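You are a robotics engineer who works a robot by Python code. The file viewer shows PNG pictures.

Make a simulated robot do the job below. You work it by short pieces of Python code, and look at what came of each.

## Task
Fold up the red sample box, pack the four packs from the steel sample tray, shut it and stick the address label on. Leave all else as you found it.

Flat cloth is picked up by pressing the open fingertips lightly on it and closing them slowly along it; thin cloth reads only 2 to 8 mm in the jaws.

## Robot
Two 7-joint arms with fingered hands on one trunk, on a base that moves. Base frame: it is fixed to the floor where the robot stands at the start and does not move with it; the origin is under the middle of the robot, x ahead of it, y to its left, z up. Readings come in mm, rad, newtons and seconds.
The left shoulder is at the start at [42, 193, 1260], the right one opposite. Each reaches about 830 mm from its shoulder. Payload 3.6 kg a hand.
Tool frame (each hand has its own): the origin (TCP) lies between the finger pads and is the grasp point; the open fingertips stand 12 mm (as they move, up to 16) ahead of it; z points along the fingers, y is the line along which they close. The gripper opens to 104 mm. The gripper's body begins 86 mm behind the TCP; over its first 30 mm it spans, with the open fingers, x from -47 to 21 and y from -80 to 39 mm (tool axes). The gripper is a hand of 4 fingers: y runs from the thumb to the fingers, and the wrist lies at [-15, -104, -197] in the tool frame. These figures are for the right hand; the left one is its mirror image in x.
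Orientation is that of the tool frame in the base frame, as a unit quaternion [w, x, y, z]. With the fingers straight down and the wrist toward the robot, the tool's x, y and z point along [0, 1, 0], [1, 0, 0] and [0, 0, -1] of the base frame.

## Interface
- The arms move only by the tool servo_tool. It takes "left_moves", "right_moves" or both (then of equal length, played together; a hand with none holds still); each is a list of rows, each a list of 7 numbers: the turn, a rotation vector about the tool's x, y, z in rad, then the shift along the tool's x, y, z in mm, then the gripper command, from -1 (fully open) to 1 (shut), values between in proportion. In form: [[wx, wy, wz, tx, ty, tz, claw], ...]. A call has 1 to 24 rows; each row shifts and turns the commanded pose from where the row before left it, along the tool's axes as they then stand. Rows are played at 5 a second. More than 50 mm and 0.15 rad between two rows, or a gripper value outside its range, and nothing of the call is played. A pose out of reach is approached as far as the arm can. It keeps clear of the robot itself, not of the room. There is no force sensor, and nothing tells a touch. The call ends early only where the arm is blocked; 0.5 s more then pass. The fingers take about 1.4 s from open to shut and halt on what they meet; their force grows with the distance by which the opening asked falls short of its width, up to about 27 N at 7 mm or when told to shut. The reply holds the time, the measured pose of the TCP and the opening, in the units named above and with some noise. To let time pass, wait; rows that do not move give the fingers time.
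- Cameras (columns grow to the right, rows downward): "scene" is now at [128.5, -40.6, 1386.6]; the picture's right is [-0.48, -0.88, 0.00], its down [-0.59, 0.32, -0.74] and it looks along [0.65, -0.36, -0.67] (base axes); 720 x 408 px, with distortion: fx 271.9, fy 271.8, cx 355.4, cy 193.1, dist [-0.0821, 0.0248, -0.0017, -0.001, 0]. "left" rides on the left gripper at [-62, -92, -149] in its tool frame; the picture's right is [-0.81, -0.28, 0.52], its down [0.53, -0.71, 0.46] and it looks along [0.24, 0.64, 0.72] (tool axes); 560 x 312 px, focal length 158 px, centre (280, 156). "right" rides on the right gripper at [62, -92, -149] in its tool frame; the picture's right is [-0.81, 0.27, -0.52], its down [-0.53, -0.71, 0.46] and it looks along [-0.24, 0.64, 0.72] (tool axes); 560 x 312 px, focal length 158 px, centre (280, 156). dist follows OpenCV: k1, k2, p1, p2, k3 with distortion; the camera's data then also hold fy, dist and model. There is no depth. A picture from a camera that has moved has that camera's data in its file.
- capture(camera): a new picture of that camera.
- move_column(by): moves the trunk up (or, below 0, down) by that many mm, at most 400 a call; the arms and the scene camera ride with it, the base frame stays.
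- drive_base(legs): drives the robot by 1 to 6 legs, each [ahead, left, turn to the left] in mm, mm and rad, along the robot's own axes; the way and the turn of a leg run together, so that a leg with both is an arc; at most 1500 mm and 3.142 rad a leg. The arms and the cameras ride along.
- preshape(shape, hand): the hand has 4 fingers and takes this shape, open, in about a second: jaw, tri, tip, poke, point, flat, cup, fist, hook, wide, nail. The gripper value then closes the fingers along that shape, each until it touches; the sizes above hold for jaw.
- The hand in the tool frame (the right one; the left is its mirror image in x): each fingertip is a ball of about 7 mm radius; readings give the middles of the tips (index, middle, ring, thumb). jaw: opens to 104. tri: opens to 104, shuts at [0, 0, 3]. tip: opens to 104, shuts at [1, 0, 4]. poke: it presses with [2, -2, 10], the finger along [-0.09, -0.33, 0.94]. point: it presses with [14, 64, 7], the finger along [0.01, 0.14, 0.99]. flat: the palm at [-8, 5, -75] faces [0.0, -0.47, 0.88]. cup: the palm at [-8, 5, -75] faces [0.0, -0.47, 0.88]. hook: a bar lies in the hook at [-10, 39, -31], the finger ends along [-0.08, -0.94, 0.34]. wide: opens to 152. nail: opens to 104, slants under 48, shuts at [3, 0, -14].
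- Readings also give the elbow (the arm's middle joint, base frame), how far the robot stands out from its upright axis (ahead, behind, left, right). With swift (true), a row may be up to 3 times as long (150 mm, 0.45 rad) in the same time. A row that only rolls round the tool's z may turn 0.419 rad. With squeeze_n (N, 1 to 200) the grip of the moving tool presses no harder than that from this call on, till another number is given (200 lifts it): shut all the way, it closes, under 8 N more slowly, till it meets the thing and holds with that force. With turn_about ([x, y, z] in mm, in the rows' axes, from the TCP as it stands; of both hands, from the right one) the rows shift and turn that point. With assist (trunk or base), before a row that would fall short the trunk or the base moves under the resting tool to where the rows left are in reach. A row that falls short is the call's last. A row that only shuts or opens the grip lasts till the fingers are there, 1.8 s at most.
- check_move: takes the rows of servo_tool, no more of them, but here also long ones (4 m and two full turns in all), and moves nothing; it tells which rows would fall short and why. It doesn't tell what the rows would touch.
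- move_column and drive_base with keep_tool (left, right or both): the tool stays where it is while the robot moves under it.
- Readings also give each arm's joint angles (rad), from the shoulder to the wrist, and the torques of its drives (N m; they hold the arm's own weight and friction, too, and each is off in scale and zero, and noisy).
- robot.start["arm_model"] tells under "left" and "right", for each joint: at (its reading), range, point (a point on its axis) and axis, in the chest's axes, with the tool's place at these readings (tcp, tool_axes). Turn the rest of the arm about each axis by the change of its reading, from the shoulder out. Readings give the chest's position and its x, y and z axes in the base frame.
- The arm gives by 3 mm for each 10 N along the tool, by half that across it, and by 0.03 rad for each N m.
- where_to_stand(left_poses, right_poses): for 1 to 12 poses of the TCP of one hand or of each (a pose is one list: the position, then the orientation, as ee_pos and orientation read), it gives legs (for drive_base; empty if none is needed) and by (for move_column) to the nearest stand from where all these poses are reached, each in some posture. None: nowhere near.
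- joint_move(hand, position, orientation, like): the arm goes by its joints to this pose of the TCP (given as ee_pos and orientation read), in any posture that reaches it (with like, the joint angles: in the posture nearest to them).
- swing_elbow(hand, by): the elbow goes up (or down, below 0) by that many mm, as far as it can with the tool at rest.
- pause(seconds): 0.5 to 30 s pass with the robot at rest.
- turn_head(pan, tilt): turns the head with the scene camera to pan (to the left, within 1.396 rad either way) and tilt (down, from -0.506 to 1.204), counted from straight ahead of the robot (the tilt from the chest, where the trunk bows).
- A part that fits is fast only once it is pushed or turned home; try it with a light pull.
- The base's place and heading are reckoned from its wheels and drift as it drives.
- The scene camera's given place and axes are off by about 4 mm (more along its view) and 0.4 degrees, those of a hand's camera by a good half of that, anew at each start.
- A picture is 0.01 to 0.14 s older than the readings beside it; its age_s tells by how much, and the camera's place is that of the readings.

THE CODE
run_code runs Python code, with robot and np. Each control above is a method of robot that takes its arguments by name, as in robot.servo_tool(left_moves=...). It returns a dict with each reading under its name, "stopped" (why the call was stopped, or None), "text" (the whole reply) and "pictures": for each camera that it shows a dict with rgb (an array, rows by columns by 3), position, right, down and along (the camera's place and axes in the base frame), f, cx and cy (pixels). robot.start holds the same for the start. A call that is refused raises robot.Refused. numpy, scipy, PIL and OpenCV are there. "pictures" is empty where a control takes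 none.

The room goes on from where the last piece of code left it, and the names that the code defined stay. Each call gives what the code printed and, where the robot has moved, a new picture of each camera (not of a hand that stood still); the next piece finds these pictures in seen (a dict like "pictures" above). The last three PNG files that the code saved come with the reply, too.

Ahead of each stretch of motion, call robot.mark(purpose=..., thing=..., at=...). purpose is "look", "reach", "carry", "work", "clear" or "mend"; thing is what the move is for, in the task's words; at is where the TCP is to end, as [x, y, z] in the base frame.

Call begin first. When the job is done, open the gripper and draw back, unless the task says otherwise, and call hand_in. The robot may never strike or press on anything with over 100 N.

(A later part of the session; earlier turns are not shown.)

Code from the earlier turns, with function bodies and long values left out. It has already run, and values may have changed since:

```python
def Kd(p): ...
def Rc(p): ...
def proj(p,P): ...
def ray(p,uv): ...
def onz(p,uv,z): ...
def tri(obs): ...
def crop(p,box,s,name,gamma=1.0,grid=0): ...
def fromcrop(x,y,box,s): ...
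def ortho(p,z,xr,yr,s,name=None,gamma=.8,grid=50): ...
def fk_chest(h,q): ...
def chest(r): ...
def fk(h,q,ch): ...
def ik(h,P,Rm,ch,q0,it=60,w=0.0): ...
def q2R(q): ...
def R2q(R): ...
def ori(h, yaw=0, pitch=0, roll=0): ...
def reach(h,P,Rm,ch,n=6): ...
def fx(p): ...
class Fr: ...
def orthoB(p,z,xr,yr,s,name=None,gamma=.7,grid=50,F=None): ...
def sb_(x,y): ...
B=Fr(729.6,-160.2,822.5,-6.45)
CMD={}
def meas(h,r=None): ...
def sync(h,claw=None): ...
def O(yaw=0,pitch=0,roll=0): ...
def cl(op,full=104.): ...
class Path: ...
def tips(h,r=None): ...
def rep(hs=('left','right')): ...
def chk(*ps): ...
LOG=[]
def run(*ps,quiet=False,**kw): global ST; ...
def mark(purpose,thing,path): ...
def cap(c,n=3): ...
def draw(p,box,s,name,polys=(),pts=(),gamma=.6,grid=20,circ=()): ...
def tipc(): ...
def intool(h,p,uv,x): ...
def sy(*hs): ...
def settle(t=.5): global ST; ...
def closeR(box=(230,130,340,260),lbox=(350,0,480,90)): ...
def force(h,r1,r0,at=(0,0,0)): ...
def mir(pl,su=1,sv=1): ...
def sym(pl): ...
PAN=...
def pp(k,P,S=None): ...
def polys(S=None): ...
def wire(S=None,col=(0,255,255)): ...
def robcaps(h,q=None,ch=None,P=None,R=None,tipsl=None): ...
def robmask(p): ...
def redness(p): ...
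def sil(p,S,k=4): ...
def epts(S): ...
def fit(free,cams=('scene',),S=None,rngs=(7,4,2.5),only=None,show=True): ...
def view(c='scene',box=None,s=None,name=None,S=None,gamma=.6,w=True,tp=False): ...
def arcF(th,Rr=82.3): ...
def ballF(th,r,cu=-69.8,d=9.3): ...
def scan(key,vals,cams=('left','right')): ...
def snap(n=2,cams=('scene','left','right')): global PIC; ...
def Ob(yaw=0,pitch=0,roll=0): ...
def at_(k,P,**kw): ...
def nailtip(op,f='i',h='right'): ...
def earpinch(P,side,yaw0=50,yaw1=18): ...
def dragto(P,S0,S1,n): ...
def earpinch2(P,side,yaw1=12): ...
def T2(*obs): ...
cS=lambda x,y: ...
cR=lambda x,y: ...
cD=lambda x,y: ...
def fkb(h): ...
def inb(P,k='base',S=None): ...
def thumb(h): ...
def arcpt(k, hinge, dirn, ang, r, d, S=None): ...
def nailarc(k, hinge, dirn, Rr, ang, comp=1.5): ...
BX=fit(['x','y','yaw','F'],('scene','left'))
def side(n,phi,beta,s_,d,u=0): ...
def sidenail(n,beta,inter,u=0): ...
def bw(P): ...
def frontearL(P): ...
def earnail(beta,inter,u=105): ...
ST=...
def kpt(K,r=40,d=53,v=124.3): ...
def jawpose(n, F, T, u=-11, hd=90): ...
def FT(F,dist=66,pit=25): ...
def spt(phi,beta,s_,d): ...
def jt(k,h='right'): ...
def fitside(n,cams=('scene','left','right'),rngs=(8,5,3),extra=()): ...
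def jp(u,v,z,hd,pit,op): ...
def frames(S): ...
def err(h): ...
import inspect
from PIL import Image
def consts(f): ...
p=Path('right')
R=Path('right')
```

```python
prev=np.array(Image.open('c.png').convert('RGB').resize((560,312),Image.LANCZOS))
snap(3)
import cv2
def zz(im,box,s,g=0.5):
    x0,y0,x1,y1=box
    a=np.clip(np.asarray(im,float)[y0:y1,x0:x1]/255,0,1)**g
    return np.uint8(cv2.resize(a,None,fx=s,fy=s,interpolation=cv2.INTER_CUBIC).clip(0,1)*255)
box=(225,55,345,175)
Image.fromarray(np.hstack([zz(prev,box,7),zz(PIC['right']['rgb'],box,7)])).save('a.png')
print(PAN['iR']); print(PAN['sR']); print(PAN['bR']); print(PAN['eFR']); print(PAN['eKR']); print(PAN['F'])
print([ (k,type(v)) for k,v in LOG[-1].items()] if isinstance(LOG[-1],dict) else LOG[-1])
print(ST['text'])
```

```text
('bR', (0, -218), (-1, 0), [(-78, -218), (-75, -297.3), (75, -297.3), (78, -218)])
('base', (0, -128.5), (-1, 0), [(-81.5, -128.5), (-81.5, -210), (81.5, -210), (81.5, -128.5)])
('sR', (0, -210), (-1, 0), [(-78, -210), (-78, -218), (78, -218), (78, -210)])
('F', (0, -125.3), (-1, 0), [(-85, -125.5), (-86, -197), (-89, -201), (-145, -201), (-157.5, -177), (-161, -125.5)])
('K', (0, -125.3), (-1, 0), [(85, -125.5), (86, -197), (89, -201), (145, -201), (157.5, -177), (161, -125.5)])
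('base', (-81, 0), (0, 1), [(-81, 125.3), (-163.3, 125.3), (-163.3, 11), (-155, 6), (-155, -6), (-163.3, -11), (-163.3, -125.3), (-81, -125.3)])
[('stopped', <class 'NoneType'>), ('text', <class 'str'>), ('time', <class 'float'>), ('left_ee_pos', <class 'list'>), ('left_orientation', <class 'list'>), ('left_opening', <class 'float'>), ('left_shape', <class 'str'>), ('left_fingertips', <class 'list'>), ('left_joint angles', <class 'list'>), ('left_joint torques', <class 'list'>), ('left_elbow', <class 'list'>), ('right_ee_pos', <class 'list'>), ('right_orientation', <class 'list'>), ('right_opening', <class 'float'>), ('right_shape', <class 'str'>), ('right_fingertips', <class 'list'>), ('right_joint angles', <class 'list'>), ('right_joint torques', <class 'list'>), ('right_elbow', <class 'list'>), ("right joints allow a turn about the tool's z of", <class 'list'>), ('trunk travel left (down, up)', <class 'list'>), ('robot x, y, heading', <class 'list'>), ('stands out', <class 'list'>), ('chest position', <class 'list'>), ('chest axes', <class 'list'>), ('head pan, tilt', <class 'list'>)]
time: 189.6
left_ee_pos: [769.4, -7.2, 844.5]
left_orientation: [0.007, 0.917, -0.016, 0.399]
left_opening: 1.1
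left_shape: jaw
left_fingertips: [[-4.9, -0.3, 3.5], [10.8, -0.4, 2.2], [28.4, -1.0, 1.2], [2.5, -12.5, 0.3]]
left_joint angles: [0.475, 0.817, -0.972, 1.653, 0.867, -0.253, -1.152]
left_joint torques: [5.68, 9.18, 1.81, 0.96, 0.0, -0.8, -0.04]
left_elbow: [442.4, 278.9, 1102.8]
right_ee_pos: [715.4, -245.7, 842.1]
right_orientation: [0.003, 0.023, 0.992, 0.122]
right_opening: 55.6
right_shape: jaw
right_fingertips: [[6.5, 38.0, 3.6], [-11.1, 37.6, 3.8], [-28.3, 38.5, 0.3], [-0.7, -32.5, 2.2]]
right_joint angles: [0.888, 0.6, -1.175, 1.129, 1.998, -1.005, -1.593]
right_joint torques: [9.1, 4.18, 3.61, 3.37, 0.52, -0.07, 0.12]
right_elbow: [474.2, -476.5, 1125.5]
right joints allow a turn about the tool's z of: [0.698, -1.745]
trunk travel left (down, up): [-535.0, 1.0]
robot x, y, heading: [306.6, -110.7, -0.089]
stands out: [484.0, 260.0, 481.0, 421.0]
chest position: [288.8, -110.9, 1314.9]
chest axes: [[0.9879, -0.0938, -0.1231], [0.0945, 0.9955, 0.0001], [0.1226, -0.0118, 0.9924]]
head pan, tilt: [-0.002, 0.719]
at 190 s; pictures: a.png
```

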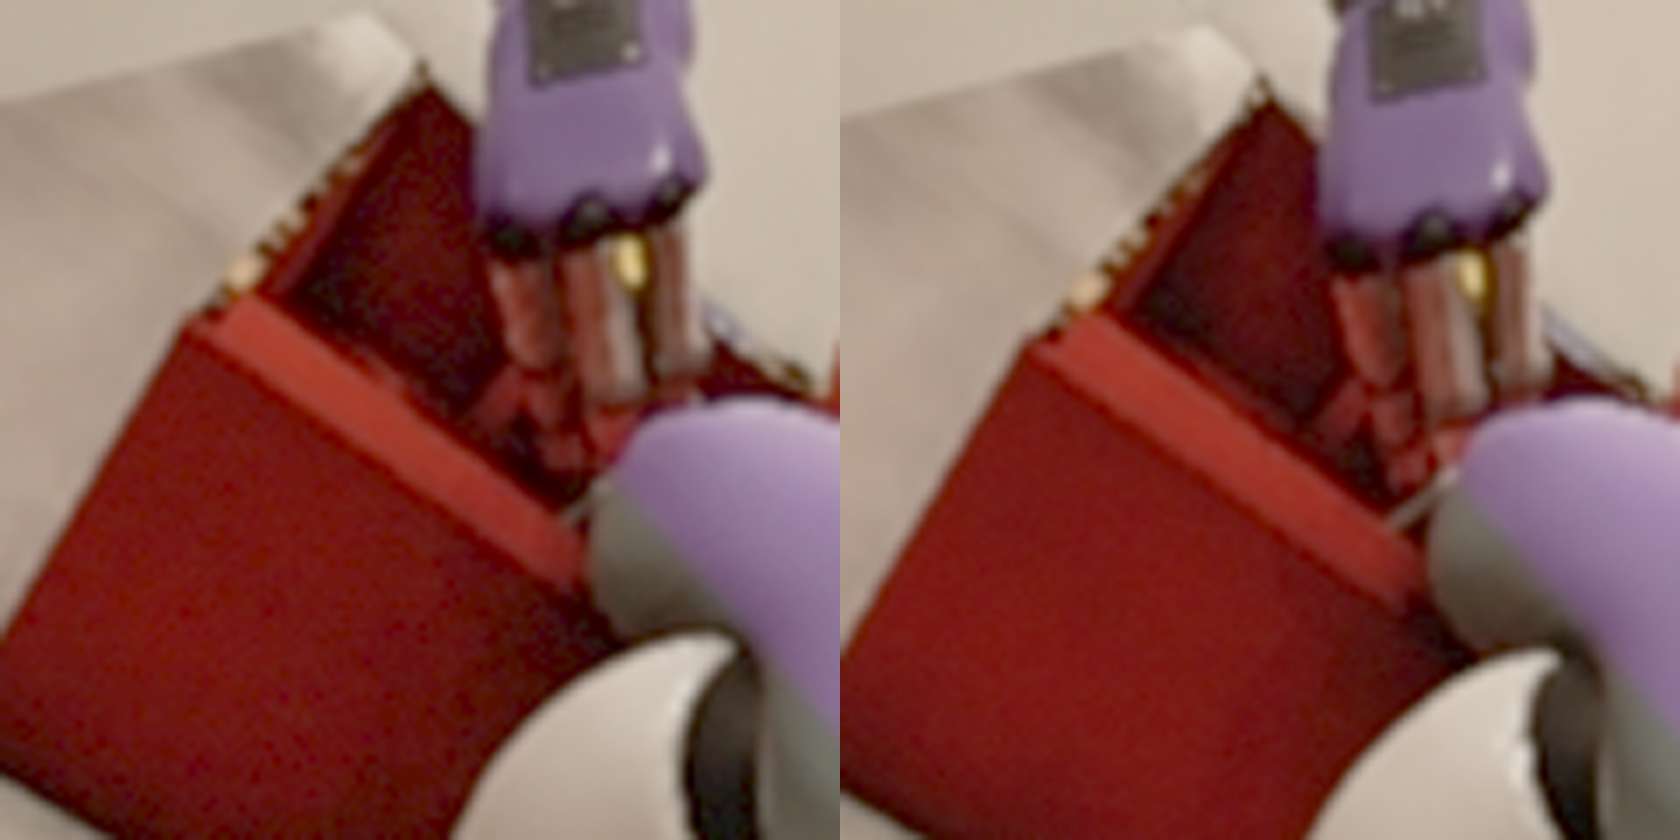

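```python
P_open=dict(PIC); st_open=ST
R=Path('right')
R.by((0,0,-2),c=cl(24),n=3).by((0,0,-9),n=3).wait(1)
mark('mend','press the top of the right inner wall of the red sample box down',R)
run(R)
print(force('right',ST,st_open))
snap(3)
box=(225,55,345,175)
Image.fromarray(np.hstack([zz(P_open['right']['rgb'],box,7),zz(PIC['right']['rgb'],box,7)])).save('a.png')
view('scene',(340,220,440,330),9,'b.png',w=False)
```

```text
t 192.9 stopped None chest [288.3, -110.4, 1315.0]
right tcp [ -5.54 -84.56  12.4 ] err [0.75 0.83 6.1 ] rot [0.01 0.1  0.01] op 24.8 jaw
   tips [[-12.7, -64.6, 13.3], [4.3, -63.5, 13.8], [21.1, -64.0, 16.9], [-3.9, -98.3, 6.5]] 
   local [[5.8, 20.0, 4.1], [-11.2, 20.1, 3.6], [-27.9, 19.3, 0.1], [-0.7, -14.8, 2.4]] 
   q [0.881, 0.581, -1.169, 1.096, 1.997, -1.009, -1.613] tq [6.78, 8.35, 1.5, 0.6, -1.01, -0.08, -0.05] elbow [-220. -336.  295.]
(array([-0.04,  5.57,  5.76]), array([ 0.12,  0.22, -0.32,  0.19,  0.04, -0.  , -0.06]))
at 193 s; pictures: scene, right, a.png, b.png
```

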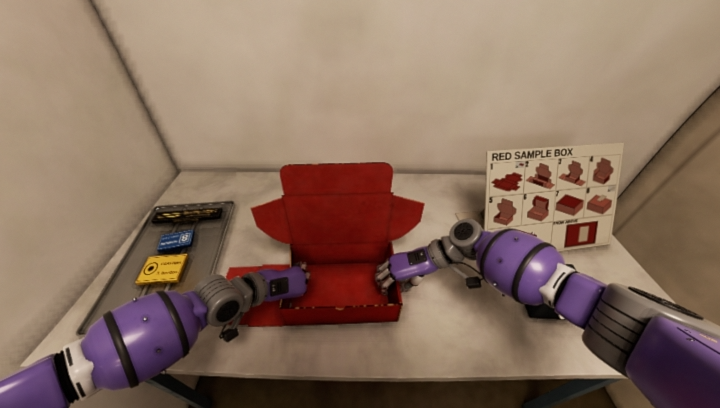

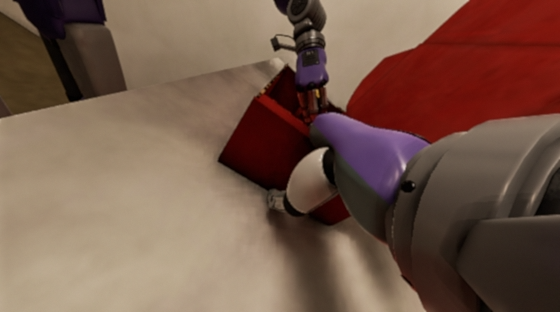

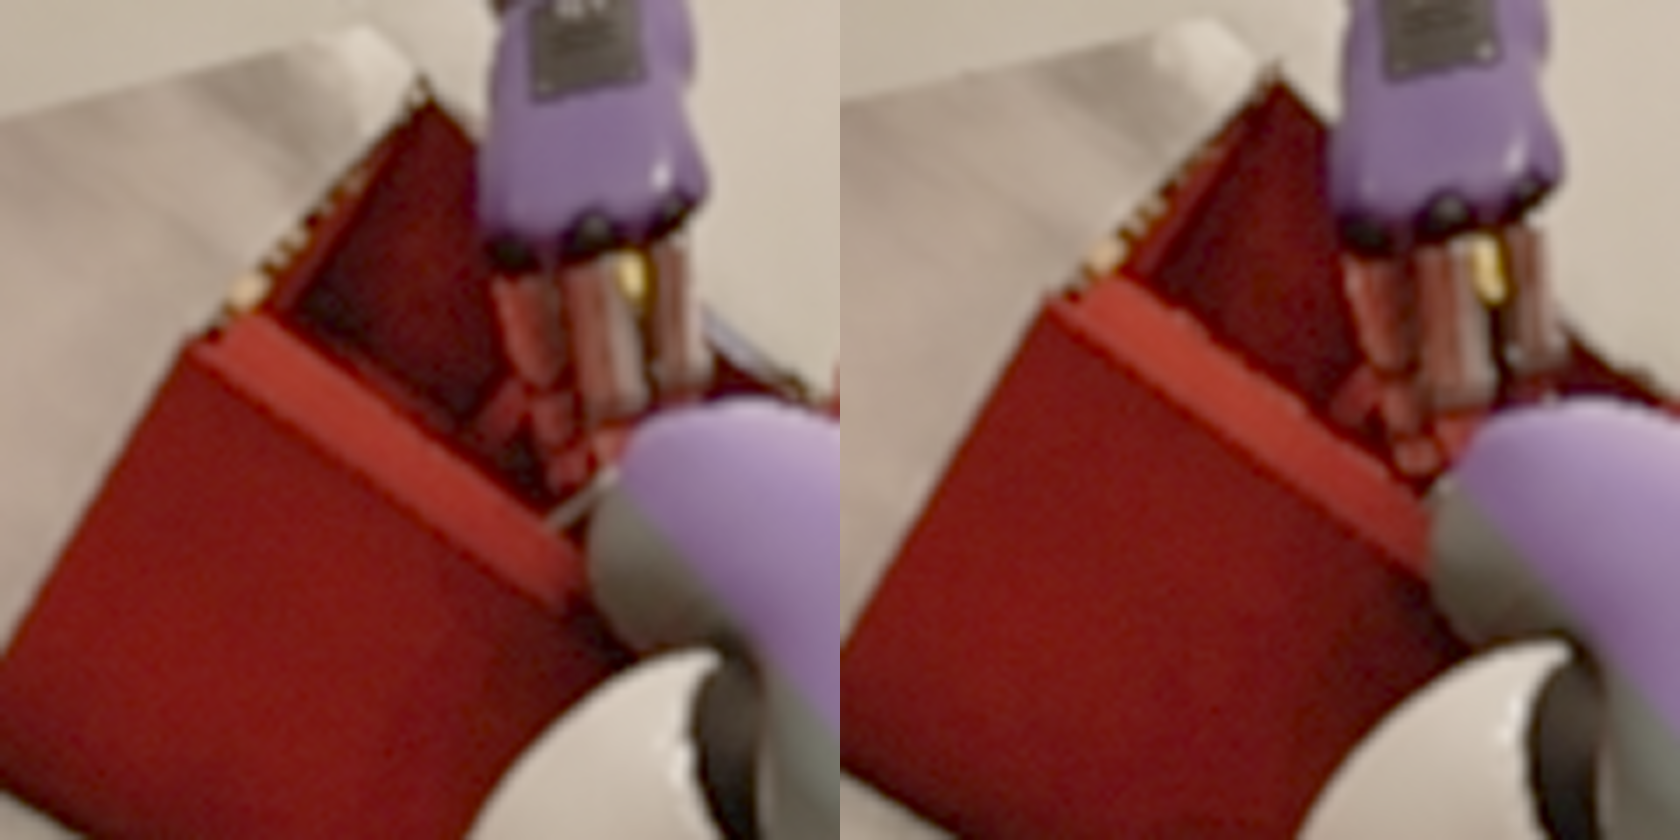

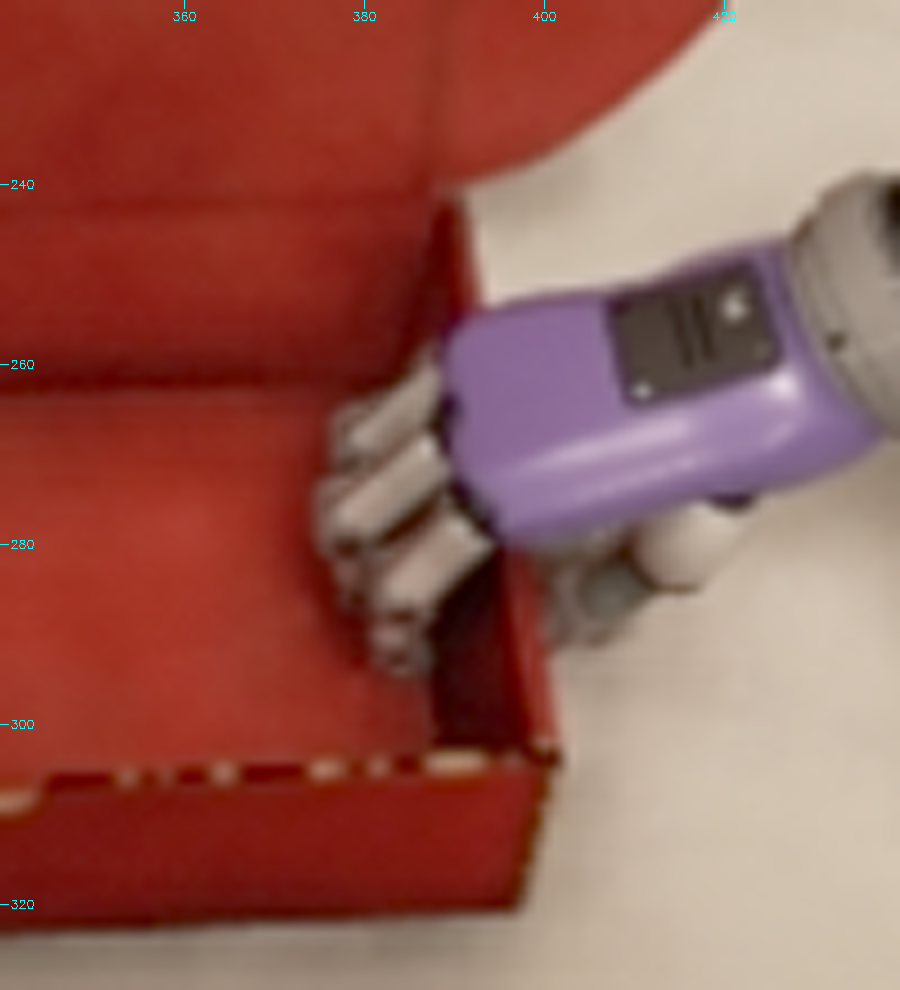

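```python
from scipy.ndimage import map_coordinates
def prof(p,us=(-74,-70,-66,-62,-58,-54),ds=np.arange(-10,16,0.25),o=(-129.75,82.8)):
    # intensity across the band, in mm normal to the line of sight
    cam=inb(B.b(np.array(p['position'])))
    d=np.array(o)-cam[1:]; d/=np.linalg.norm(d); nrm=np.array([-d[1],d[0]])
    out=[]
    for u in us:
        P=[B.w(bw(np.array([u,*(np.array(o)+nrm*x)]))) for x in ds]
        uv=np.array([proj(p,q) for q in P]).reshape(-1,2)
        out.append(map_coordinates(np.asarray(p['rgb'],float)[...,0],[uv[:,1],uv[:,0]],order=1))
    return ds,np.mean(out,0),np.degrees(np.arctan2(-d[1],d[0])),cam
for nm,p in (('open',P_open['right']),('now',PIC['right'])):
    ds,I,el,cam=prof(p)
    print(nm,'elev',round(el,1),cam.round(1))
    print(' '.join(f'{d:.0f}:{i:.0f}' for d,i in zip(ds[::2],I[::2])))
print(bw(np.array([0,0,0])), inb(np.array([0,0,0])))
view('right',(225,55,345,175),8,'a.png')
```

```text
open elev 24.4 [ -72.7 -253.7  139.1]
-10:58 -10:58 -9:58 -8:57 -8:57 -8:56 -7:56 -6:55 -6:55 -6:54 -5:53 -4:53 -4:52 -4:53 -3:55 -2:59 -2:66 -2:76 -1:85 -0:93 0:97 0:101 1:103 2:105 2:107 2:108 3:107 4:106 4:105 4:103 5:98 6:89 6:75 6:60 7:47 8:38 8:33 8:27 9:22 10:18 10:14 10:13 11:12 12:13 12:14 12:15 13:15 14:16 14:17 14:19 15:20 16:21
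now elev 22.6 [ -71.3 -251.   133.3]
-10:57 -10:56 -9:56 -8:56 -8:56 -8:55 -7:55 -6:55 -6:54 -6:54 -5:53 -4:52 -4:52 -4:51 -3:52 -2:52 -2:53 -2:55 -1:62 -0:72 0:85 0:96 1:104 2:109 2:112 2:114 3:117 4:117 4:117 4:115 5:113 6:108 6:101 6:89 7:73 8:55 8:42 8:33 9:30 10:29 10:28 10:28 11:29 12:29 12:29 12:29 13:29 14:29 14:29 14:29 15:29 16:29
[-2.74 42.22  1.74] [ -0.07 -42.31  -1.6 ]
at 193 s; pictures: a.png
```

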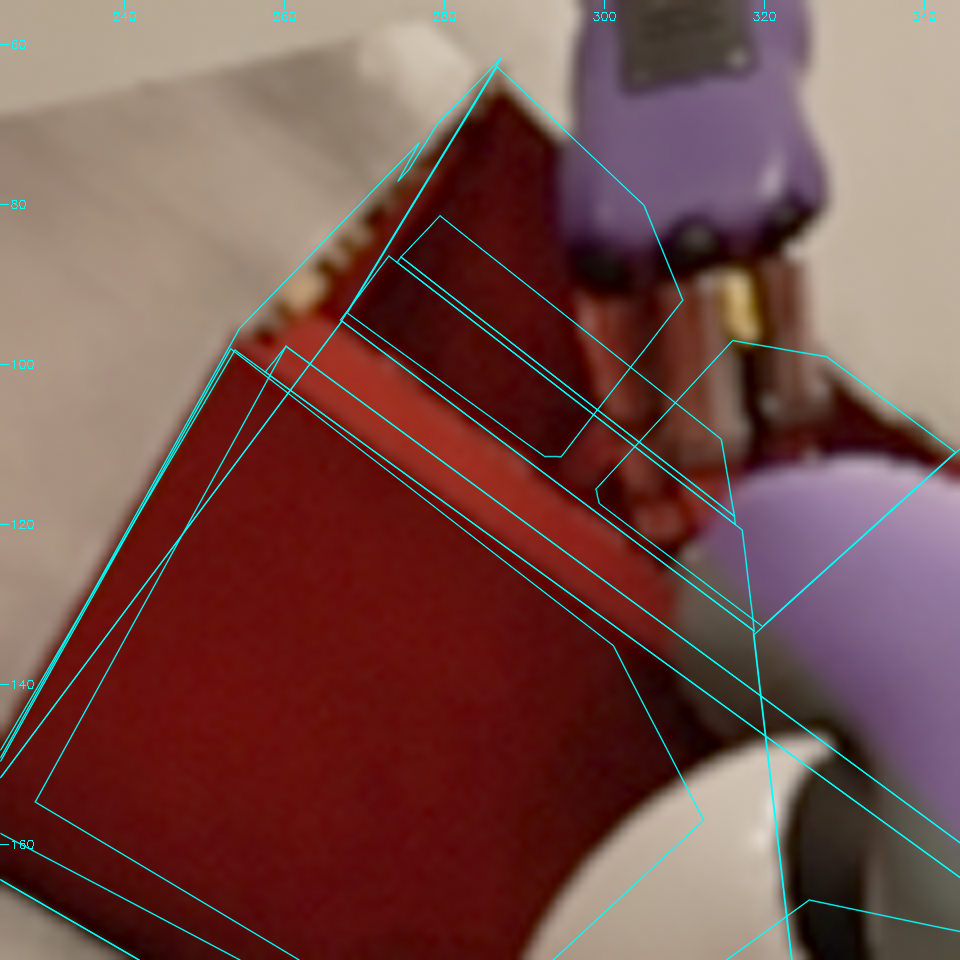

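```python
p=PIC['scene']
tcp,Rm=meas('right')[:2]
print(tcp,Rm)
def ray(p,uv):
    a=B.b(onz(p,uv,822.5)); c=B.b(np.array(p['position'])); return c,(a-c)/np.linalg.norm(a-c)
print(onz(p,(385,290),822.5))
def ontool(p,uv,x):
    c,d=ray(p,uv); c2=Rm.T@(c-tcp); d2=Rm.T@d
    t=(x-c2[0])/d2[0]; return c2+t*d2
for nm,(x,y),xx in [('iMCP',(480,522),10),('iPIP',(385,605),8),('iDIP',(385,645),7),('itip',(410,660),6),('mMCP',(450,450),-11),('mPIP',(335,525),-11),('rMCP',(440,385),-30),('rPIP',(350,445),-29)]:
    print(nm,ontool(p,(340+x/9,220+y/9),xx).round(1))
view('scene',(365,250,425,305),16,'a.png',w=False,tp=True)
view('left',(80,0,240,120),6,'b.png',w=False)
```

```text
[ 714.6 -243.6  834.9] [[-1.    0.05  0.01]
 [ 0.05  0.97  0.24]
 [ 0.    0.24 -0.97]]
Traceback (most recent call last):
  File "code113", line 5, in ray
    a=B.b(onz(p,uv,822.5)); c=B.b(np.array(p['position'])); return c,(a-c)/np.linalg.norm(a-c)
          ~~~^^^^^^^^^^^^
  File "code2", line 35, in onz
    D=ray(p,uv); t=(z-p['position'][2])/D[:,2]
  File "code113", line 5, in ray
    a=B.b(onz(p,uv,822.5)); c=B.b(np.array(p['position'])); return c,(a-c)/np.linalg.norm(a-c)
          ~~~^^^^^^^^^^^^
  File "code2", line 35, in onz
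    D=ray(p,uv); t=(z-p['position'][2])/D[:,2]
RecursionError: maximum recursion depth exceeded
at 193 s; pictures: none, as the robot has not moved
```

```python
print({k:(v if k!='rgb' else None) for k,v in PIC['scene'].items()})
def ray(p,uv):
    uv=np.array(uv,float).reshape(-1,2)
    K=np.array([[p['f'],0,p['cx']],[0,p.get('fy',p['f']),p['cy']],[0,0,1.]])
    d=np.array(p.get('dist',[0,0,0,0,0]) if p.get('dist',None) is not None else [0,0,0,0,0],float)
    xy=cv2.undistortPointsIter(uv.reshape(-1,1,2),K,d,None,None,(cv2.TERM_CRITERIA_COUNT|cv2.TERM_CRITERIA_EPS,50,1e-9)).reshape(-1,2)
    D=xy[:,:1]*np.array(p['right'])+xy[:,1:]*np.array(p['down'])+np.array(p['along'])
    return D/np.linalg.norm(D,axis=1,keepdims=True)
p=PIC['scene']
for uv in [(385,290),(100,300),(650,80)]:
    print(uv,proj(p,onz(p,uv,822.5)))
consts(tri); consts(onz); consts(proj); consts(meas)
tcp,Rm=meas('right')[:2]; print(tcp,Rm, CMD['right'][1])
```

```text
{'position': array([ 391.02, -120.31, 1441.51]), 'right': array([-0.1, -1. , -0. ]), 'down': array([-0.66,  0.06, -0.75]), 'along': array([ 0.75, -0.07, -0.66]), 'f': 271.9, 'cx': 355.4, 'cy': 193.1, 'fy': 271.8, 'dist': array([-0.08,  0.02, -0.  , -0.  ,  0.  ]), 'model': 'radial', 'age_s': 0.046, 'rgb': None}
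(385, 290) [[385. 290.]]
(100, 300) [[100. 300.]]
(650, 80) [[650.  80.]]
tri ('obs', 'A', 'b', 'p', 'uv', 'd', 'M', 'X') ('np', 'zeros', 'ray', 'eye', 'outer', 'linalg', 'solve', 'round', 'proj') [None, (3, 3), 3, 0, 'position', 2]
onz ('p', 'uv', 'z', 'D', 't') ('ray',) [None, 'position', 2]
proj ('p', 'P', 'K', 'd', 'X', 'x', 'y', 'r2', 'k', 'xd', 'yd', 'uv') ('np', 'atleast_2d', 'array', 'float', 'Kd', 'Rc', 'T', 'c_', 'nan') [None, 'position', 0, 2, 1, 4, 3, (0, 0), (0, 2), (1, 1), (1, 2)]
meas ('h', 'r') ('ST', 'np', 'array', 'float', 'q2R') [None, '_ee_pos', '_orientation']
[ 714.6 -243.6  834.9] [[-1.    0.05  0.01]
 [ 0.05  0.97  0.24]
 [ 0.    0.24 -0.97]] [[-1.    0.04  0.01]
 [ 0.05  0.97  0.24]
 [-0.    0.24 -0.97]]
at 193 s; pictures: none, as the robot has not moved
```

```python
def ontool(p,uv,x,h='right'):
    tcp,Rm=meas(h)[:2]
    d=ray(p,uv)[0]; c2=Rm.T@(np.array(p['position'])-tcp); d2=Rm.T@d
    t=(x-c2[0])/d2[0]; return c2+t*d2
for nm,(x,y),xx in [('iMCP',(480,522),10),('iPIP',(385,605),8),('iDIP',(385,645),7),('itip',(410,660),6),('mMCP',(450,450),-11),('mPIP',(335,525),-11),('rMCP',(440,385),-30),('rPIP',(350,445),-29)]:
    print(nm,ontool(p,(340+x/9,220+y/9),xx).round(1))
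view('scene',(365,250,425,305),16,'a.png',w=False,tp=True)
view('left',(80,0,240,120),6,'b.png',w=False)
```

```text
iMCP [ 10.   25.6 -69.6]
iPIP [  8.   35.4 -24.8]
iDIP [ 7.  28.3 -3.3]
itip [ 6.  18.3  5.2]
mMCP [-11.   29.9 -68.4]
mPIP [-11.   48.5 -30.2]
rMCP [-30.   30.  -69.1]
rPIP [-29.   45.5 -40.4]
at 193 s; pictures: a.png, b.png
```

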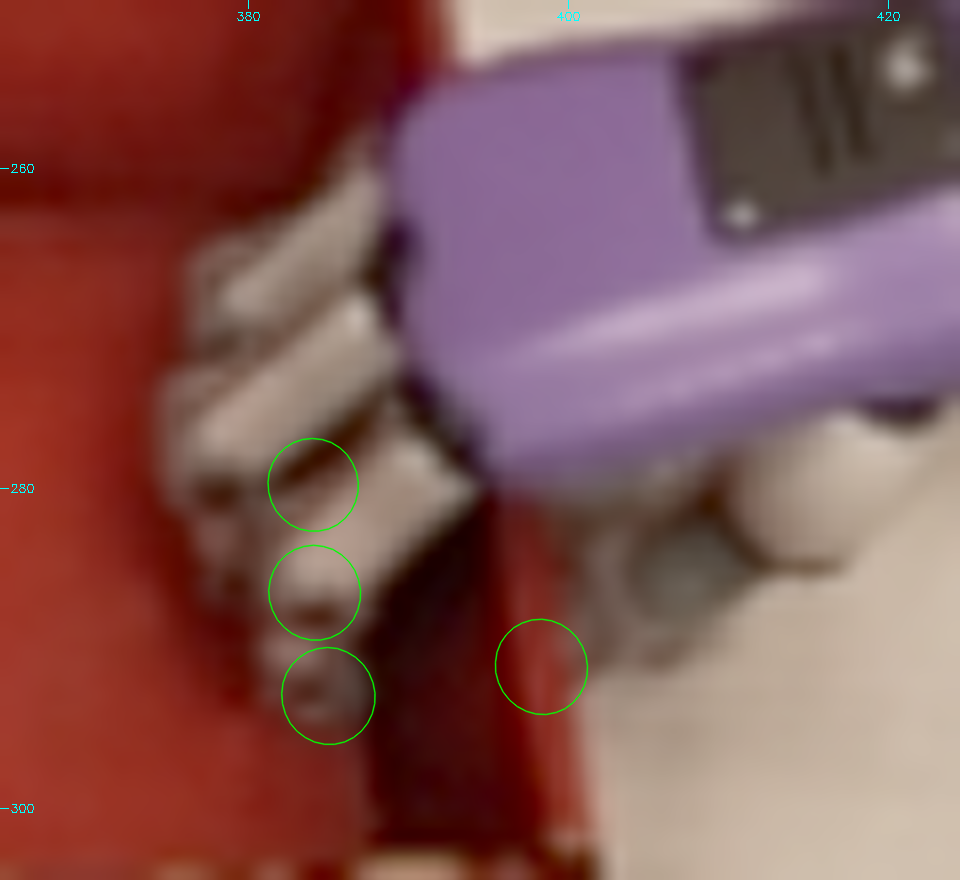

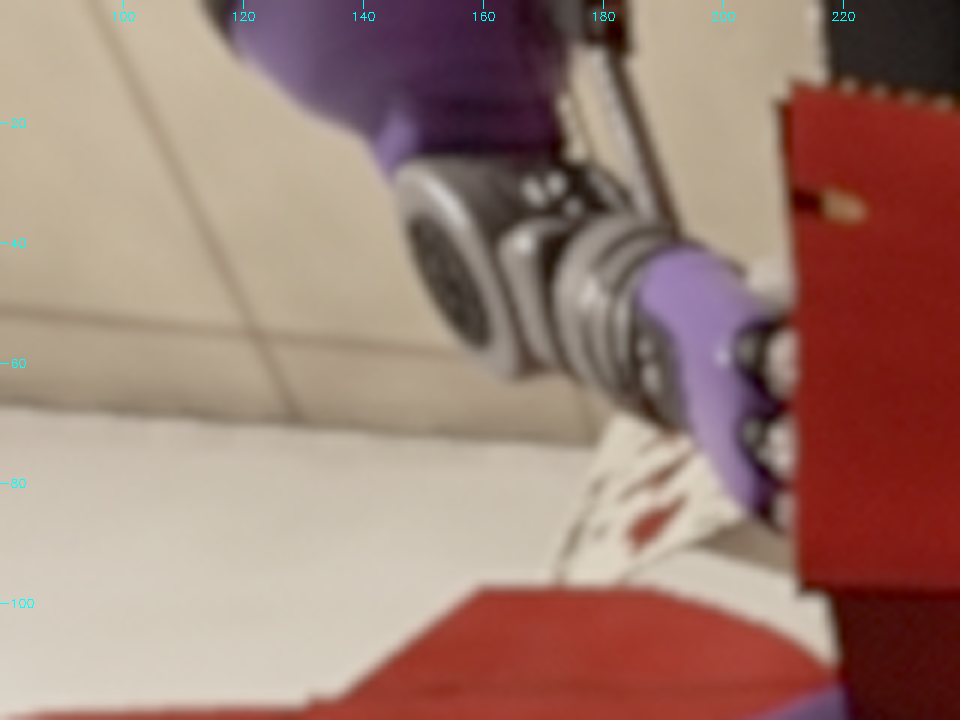

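```python
from scipy.spatial.transform import Rotation as Rot
def vroll(Rm,deg):
    Rw,_=frames(BX)['base']; return Rot.from_rotvec(Rw[:,1]*np.radians(deg)).as_matrix()@Rm
R=Path('right'); print(R.p, inb(R.p)); print(Ob(90,14)); print(R.R)
v0=inb(R.p)[1]
R1=vroll(Ob(90,14),-25); print(R1)
R.by((0,0,9),n=1)
R.to(bw(np.array([14,v0,30])),R1,n=4)
R.to(bw(np.array([14,v0,15])),n=4).wait(1)
print(chk(R))
for k in R.k: print(inb(k[0]).round(1))
```

```text
[ -6.29 -85.39   6.3 ] [ -12.   -127.08    5.  ]
[[-1.   -0.06 -0.02]
 [-0.07  0.97  0.24]
 [ 0.    0.24 -0.97]]
[[-1.   -0.06 -0.02]
 [-0.07  0.97  0.24]
 [-0.    0.24 -0.97]]
[[-0.9  -0.16  0.39]
 [-0.06  0.96  0.27]
 [-0.42  0.22 -0.88]]
check 10 : every row is in reach
right fingertips at the last pose, as now bent (base frame): [[736.0, -227.0, 838.0], [751.0, -227.0, 845.0], [765.0, -229.0, 856.0], [742.0, -260.0, 835.0]]
every row is in reach
right fingertips at the last pose, as now bent (base frame): [[736.0, -227.0, 838.0], [751.0, -227.0, 845.0], [765.0, -229.0, 856.0], [742.0, -260.0, 835.0]]
[ -12. -127.   14.]
[  -5.5 -127.1   18. ]
[   1.  -127.1   22. ]
[   7.5 -127.1   26. ]
[  14.  -127.1   30. ]
[  14.  -127.1   26.2]
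[  14.  -127.1   22.5]
[  14.  -127.1   18.8]
[  14.  -127.1   15. ]
[  14.  -127.1   15. ]
at 193 s; pictures: scene
```

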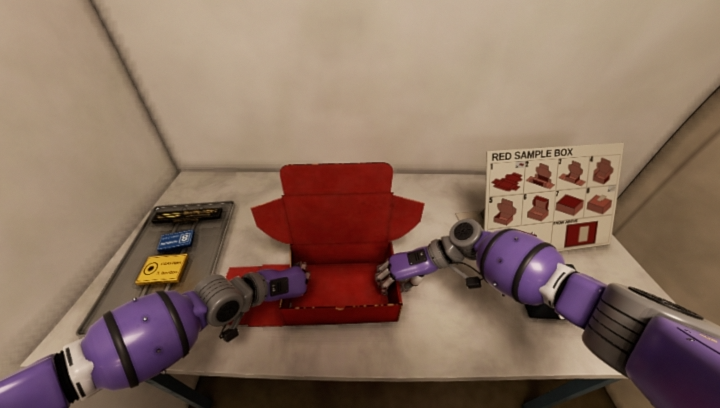

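```python
R=Path('right')
R1=vroll(Ob(90,14),-30)
R.by((0,0,9),n=1)
R.to(bw(np.array([16,v0,36])),R1,n=5)
R.smooth(1)
mark('mend','press the top of the right inner wall of the red sample box down',R)
run(R); st0=ST; snap(2); P0=dict(PIC)
R=Path('right'); R.to(bw(np.array([16,v0,19])),n=4).wait(1)
mark('mend','press the top of the right inner wall of the red sample box down',R)
run(R); print(force('right',ST,st0))
snap(3)
for nm,p in (('free',P0['right']),('now',PIC['right'])):
    ds,I,el,cam=prof(p)
    print(nm,'elev',round(el,1),cam.round(1))
    print(' '.join(f'{d:.1f}:{i:.0f}' for d,i in zip(ds[::2],I[::2])))
box=(180,40,380,220)
Image.fromarray(np.hstack([zz(P0['right']['rgb'],box,4),zz(PIC['right']['rgb'],box,4)])).save('a.png')
view('scene',(340,220,440,330),9,'b.png',w=False)
```

```text
t 194.6 stopped None chest [288.3, -110.7, 1315.2]
right tcp [ 22.13 -86.26  38.3 ] err [ 0.47 -2.62  1.  ] rot [-0.25  0.05  0.12] op 23.9 jaw
   tips [[15.7, -67.8, 35.6], [30.0, -66.8, 44.8], [42.7, -66.0, 56.1], [27.4, -105.5, 31.3]] 
   local [[5.8, 18.4, 4.3], [-11.2, 18.6, 3.5], [-27.9, 19.3, 0.1], [0.1, -20.9, 3.2]] 
   q [0.714, 0.738, -1.063, 1.438, 1.904, -0.625, -1.899] tq [8.15, 8.62, 4.51, 4.25, 0.33, 0.49, 0.06] elbow [-268. -380.  290.]
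t 196.0 stopped None chest [286.6, -109.3, 1314.2]
right tcp [ 23.9  -84.15  26.4 ] err [ 2.25 -0.56  6.1 ] rot [-0.27  0.78 -0.13] op 23.9 jaw
   tips [[17.5, -65.6, 23.8], [31.9, -64.7, 32.8], [44.8, -64.0, 43.9], [29.0, -103.4, 19.3]] 
   local [[5.8, 18.4, 4.3], [-11.2, 18.6, 3.5], [-27.9, 19.3, 0.1], [0.1, -20.9, 3.2]] 
   q [0.702, 0.709, -1.054, 1.391, 1.911, -0.63, -1.923] tq [5.67, 12.35, 1.8, -1.36, -1.38, 0.38, -0.34] elbow [-265. -373.  285.]
(array([-2.5 ,  5.06, 11.27]), array([ 1.45, -0.56, -0.3 , -0.47, -0.14, -0.26, -0.35]))
free elev 13.0 [ -96.9 -256.1  111.9]
-10.0:52 -9.5:52 -9.0:51 -8.5:51 -8.0:50 -7.5:50 -7.0:49 -6.5:49 -6.0:49 -5.5:48 -5.0:47 -4.5:47 -4.0:48 -3.5:49 -3.0:54 -2.5:62 -2.0:72 -1.5:83 -1.0:90 -0.5:95 0.0:97 0.5:100 1.0:101 1.5:101 2.0:100 2.5:98 3.0:95 3.5:88 4.0:78 4.5:66 5.0:58 5.5:53 6.0:51 6.5:50 7.0:51 7.5:51 8.0:51 8.5:49 9.0:46 9.5:43 10.0:39 10.5:36 11.0:34 11.5:32 12.0:33 12.5:33 13.0:33 13.5:35 14.0:38 14.5:40 15.0:41 15.5:42
now elev 8.8 [ -97.6 -251.4  101.7]
-10.0:48 -9.5:47 -9.0:46 -8.5:46 -8.0:45 -7.5:45 -7.0:44 -6.5:43 -6.0:43 -5.5:42 -5.0:42 -4.5:41 -4.0:42 -3.5:44 -3.0:47 -2.5:56 -2.0:66 -1.5:77 -1.0:85 -0.5:91 0.0:94 0.5:95 1.0:97 1.5:96 2.0:93 2.5:90 3.0:82 3.5:71 4.0:59 4.5:52 5.0:47 5.5:44 6.0:40 6.5:39 7.0:38 7.5:39 8.0:41 8.5:46 9.0:53 9.5:58 10.0:63 10.5:63 11.0:60 11.5:57 12.0:58 12.5:60 13.0:65 13.5:70 14.0:76 14.5:81 15.0:85 15.5:88
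at 196 s; pictures: scene, right, a.png, b.png
```

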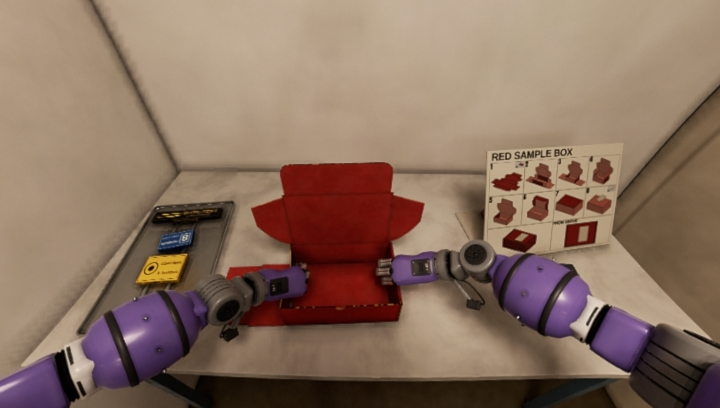

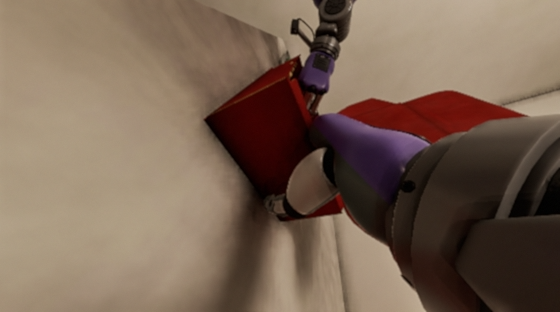

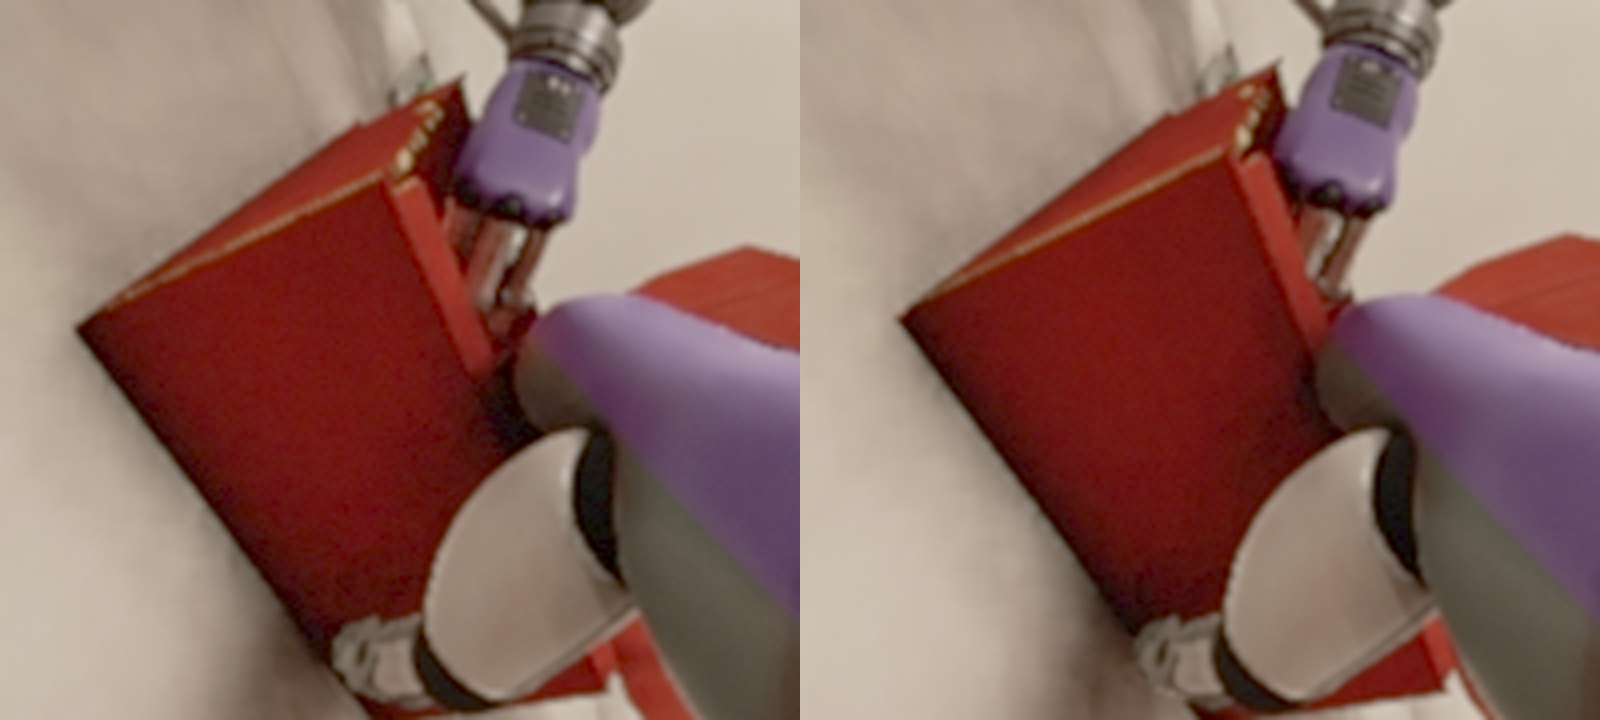

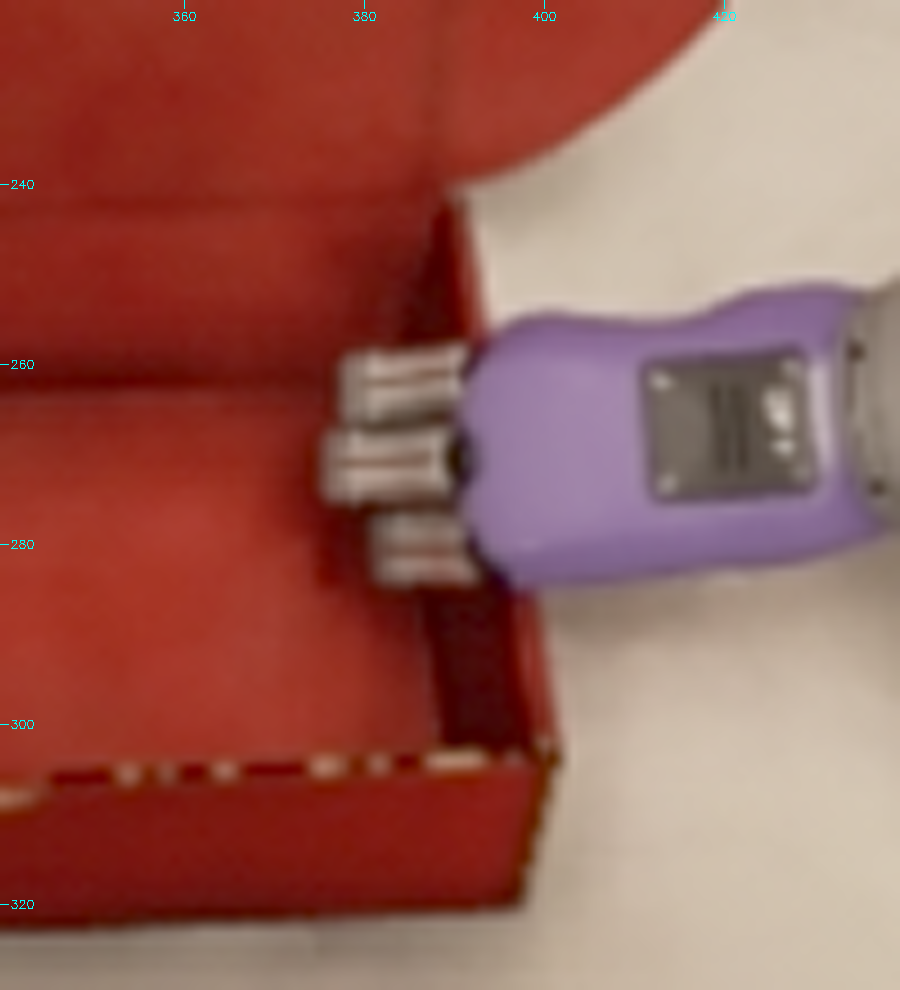

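```python
P1=dict(PIC)
R=Path('right'); R.by((0,0,-3),c=cl(16),n=2).by((0,0,-1),c=1,n=3).wait(1)
mark('work','press the right inner wall of the red sample box out against the ears and its top down',R)
run(R); print(force('right',ST,st0))
snap(3)
for nm,p in (('now',PIC['right']),):
    ds,I,el,cam=prof(p)
    print(nm,'elev',round(el,1),cam.round(1))
    print(' '.join(f'{d:.1f}:{i:.0f}' for d,i in zip(ds[::2],I[::2])))
box=(240,55,340,155)
Image.fromarray(np.hstack([zz(P1['right']['rgb'],box,8),zz(PIC['right']['rgb'],box,8)])).save('a.png')
view('scene',(340,220,440,330),9,'b.png',w=False)
```

```text
t 197.3 stopped None chest [286.1, -109.4, 1314.1]
right tcp [ 21.86 -83.88  24.5 ] err [ 0.21 -0.29  8.2 ] rot [-0.66  0.78 -0.47] op 16.0 jaw
   tips [[15.5, -72.3, 21.7], [30.0, -70.9, 30.6], [42.9, -70.1, 41.6], [21.6, -90.9, 22.6]] 
   local [[6.3, 11.7, 2.5], [-10.8, 12.3, 1.9], [-27.4, 13.1, -1.3], [1.5, -7.1, -0.3]] 
   q [0.707, 0.707, -1.066, 1.393, 1.894, -0.618, -1.901] tq [4.11, 10.46, 0.77, -2.45, -1.56, 0.33, -0.52] elbow [-266. -372.  287.]
(array([-5.  ,  1.53, 17.38]), array([ 1.43, -0.9 ,  0.09, -0.92, -0.1 , -0.36, -0.51]))
now elev 9.0 [ -97.6 -251.2  102. ]
-10.0:51 -9.5:51 -9.0:50 -8.5:50 -8.0:49 -7.5:49 -7.0:48 -6.5:47 -6.0:47 -5.5:47 -5.0:46 -4.5:46 -4.0:46 -3.5:47 -3.0:50 -2.5:56 -2.0:68 -1.5:81 -1.0:94 -0.5:101 0.0:105 0.5:107 1.0:108 1.5:107 2.0:102 2.5:95 3.0:84 3.5:71 4.0:60 4.5:52 5.0:49 5.5:47 6.0:43 6.5:41 7.0:40 7.5:41 8.0:42 8.5:45 9.0:48 9.5:54 10.0:61 10.5:67 11.0:70 11.5:67 12.0:63 12.5:59 13.0:59 13.5:61 14.0:68 14.5:75 15.0:83 15.5:88
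at 197 s; pictures: scene, right, a.png, b.png
```

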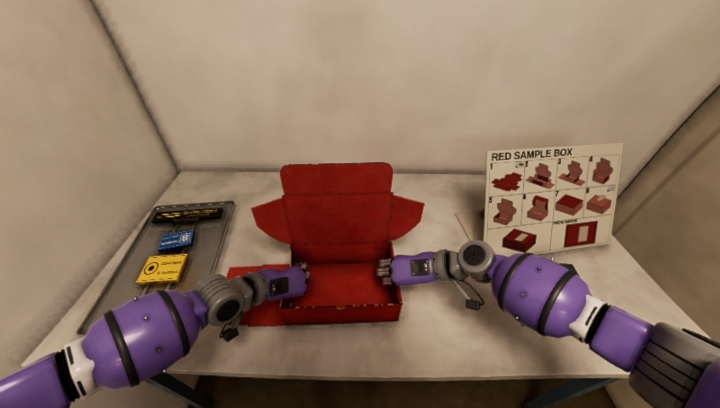

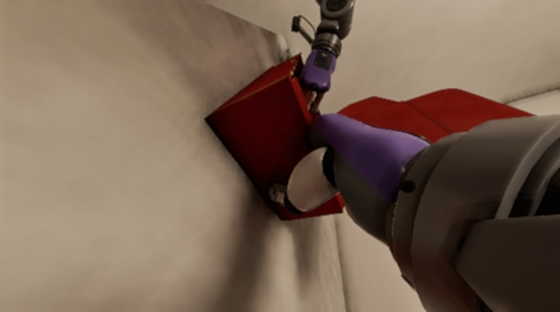

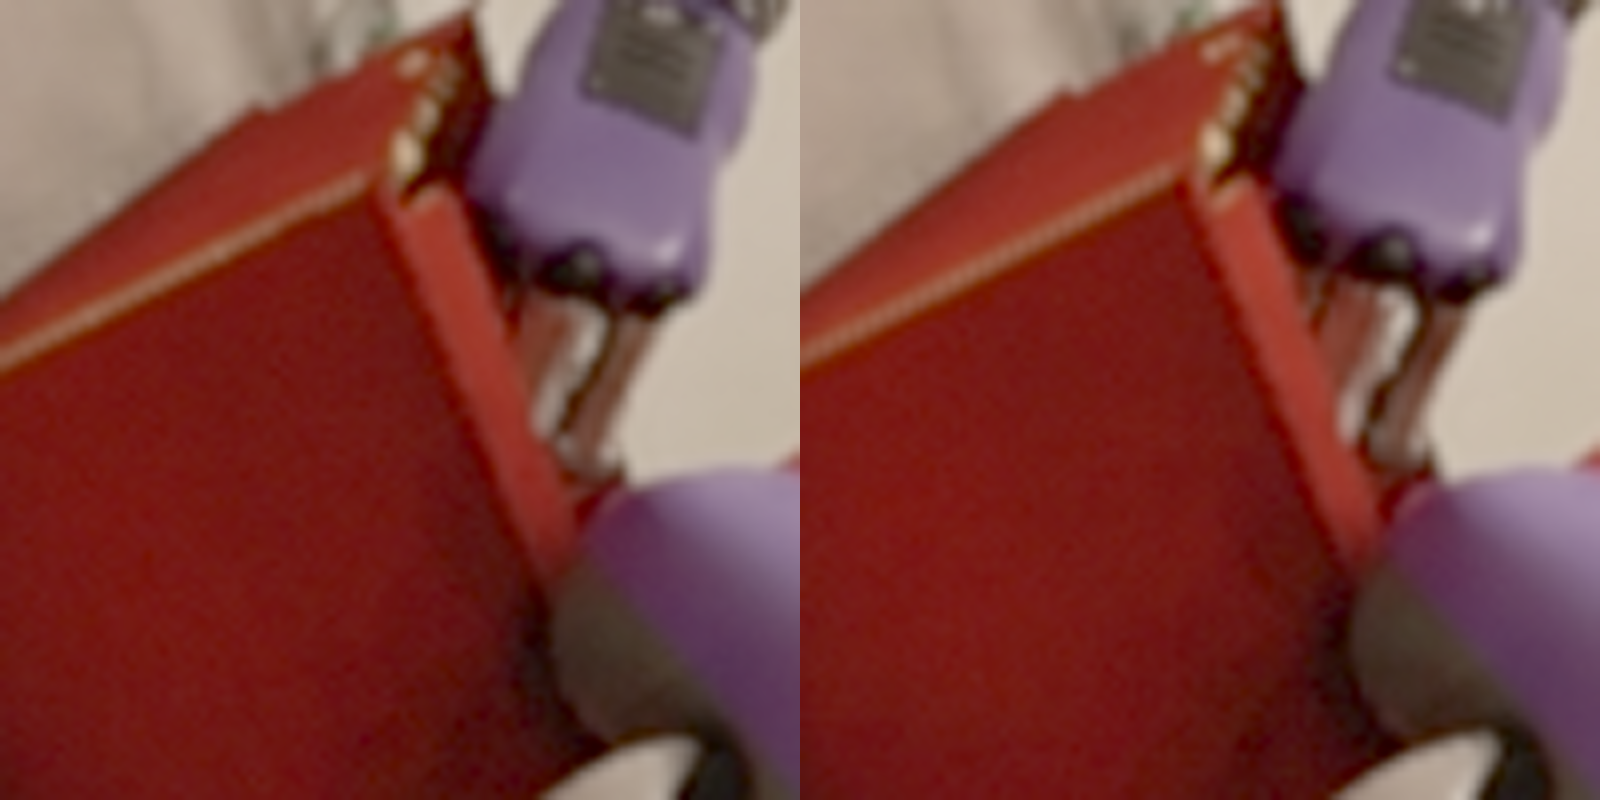

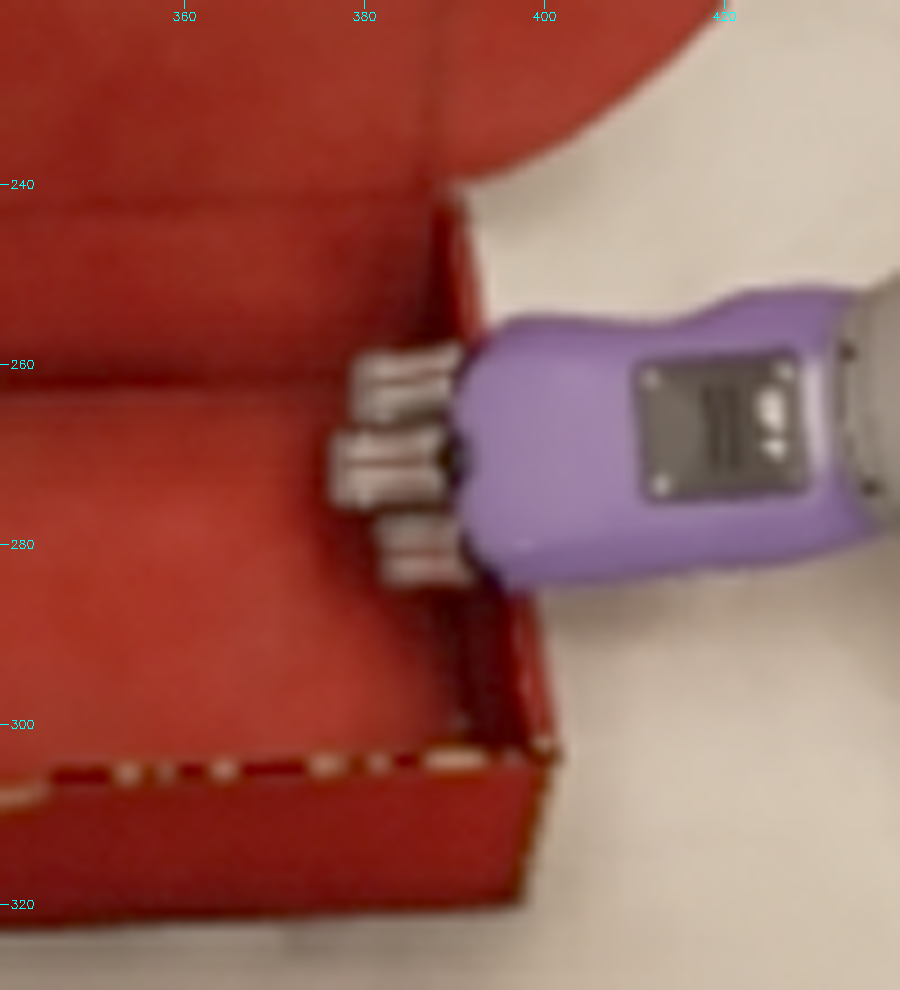

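```python
snap(10,('scene','right'))
p=PIC['scene']
for z in (0,2.5):
    print(z,inb(B.b(onz(p,(390.3,299.3),822.5+z)[0])).round(1), inb(B.b(onz(p,(290,305),822.5+z)[0])).round(1))
view('scene',(378,284,404,308),36,'a.png',w=False,gamma=0.45)
pr=PIC['right']
for uv in [(308.7,133.7),(311,143),(311,124),(318,133)]:
    for xx in (10,16,22):
        t=ontool(pr,uv,xx); tcp,Rm=meas('right')[:2]
        print(uv,xx,t.round(1),inb(B.b(tcp+Rm@t)).round(1))
view('right',(280,95,350,165),13,'b.png',w=False,gamma=0.45)
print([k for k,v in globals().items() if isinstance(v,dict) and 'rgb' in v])
```

```text
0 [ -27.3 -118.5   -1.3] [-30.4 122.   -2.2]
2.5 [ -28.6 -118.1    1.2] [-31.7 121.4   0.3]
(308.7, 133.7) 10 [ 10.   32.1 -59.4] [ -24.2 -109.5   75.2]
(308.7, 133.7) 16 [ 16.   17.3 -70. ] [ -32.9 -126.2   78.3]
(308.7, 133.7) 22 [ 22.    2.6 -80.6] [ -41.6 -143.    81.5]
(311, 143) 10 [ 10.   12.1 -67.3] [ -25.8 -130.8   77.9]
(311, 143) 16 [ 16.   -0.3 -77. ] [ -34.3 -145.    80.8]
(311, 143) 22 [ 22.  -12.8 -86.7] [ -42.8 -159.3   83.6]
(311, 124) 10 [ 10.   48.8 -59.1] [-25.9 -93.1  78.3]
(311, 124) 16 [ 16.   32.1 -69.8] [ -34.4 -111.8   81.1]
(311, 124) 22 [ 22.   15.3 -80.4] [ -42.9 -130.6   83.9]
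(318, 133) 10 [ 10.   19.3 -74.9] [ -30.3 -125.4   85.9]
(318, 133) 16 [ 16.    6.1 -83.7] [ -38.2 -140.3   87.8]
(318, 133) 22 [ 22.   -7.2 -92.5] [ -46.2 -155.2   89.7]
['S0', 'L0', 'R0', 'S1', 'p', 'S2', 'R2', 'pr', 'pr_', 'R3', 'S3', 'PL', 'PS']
at 197 s; pictures: a.png, b.png
```

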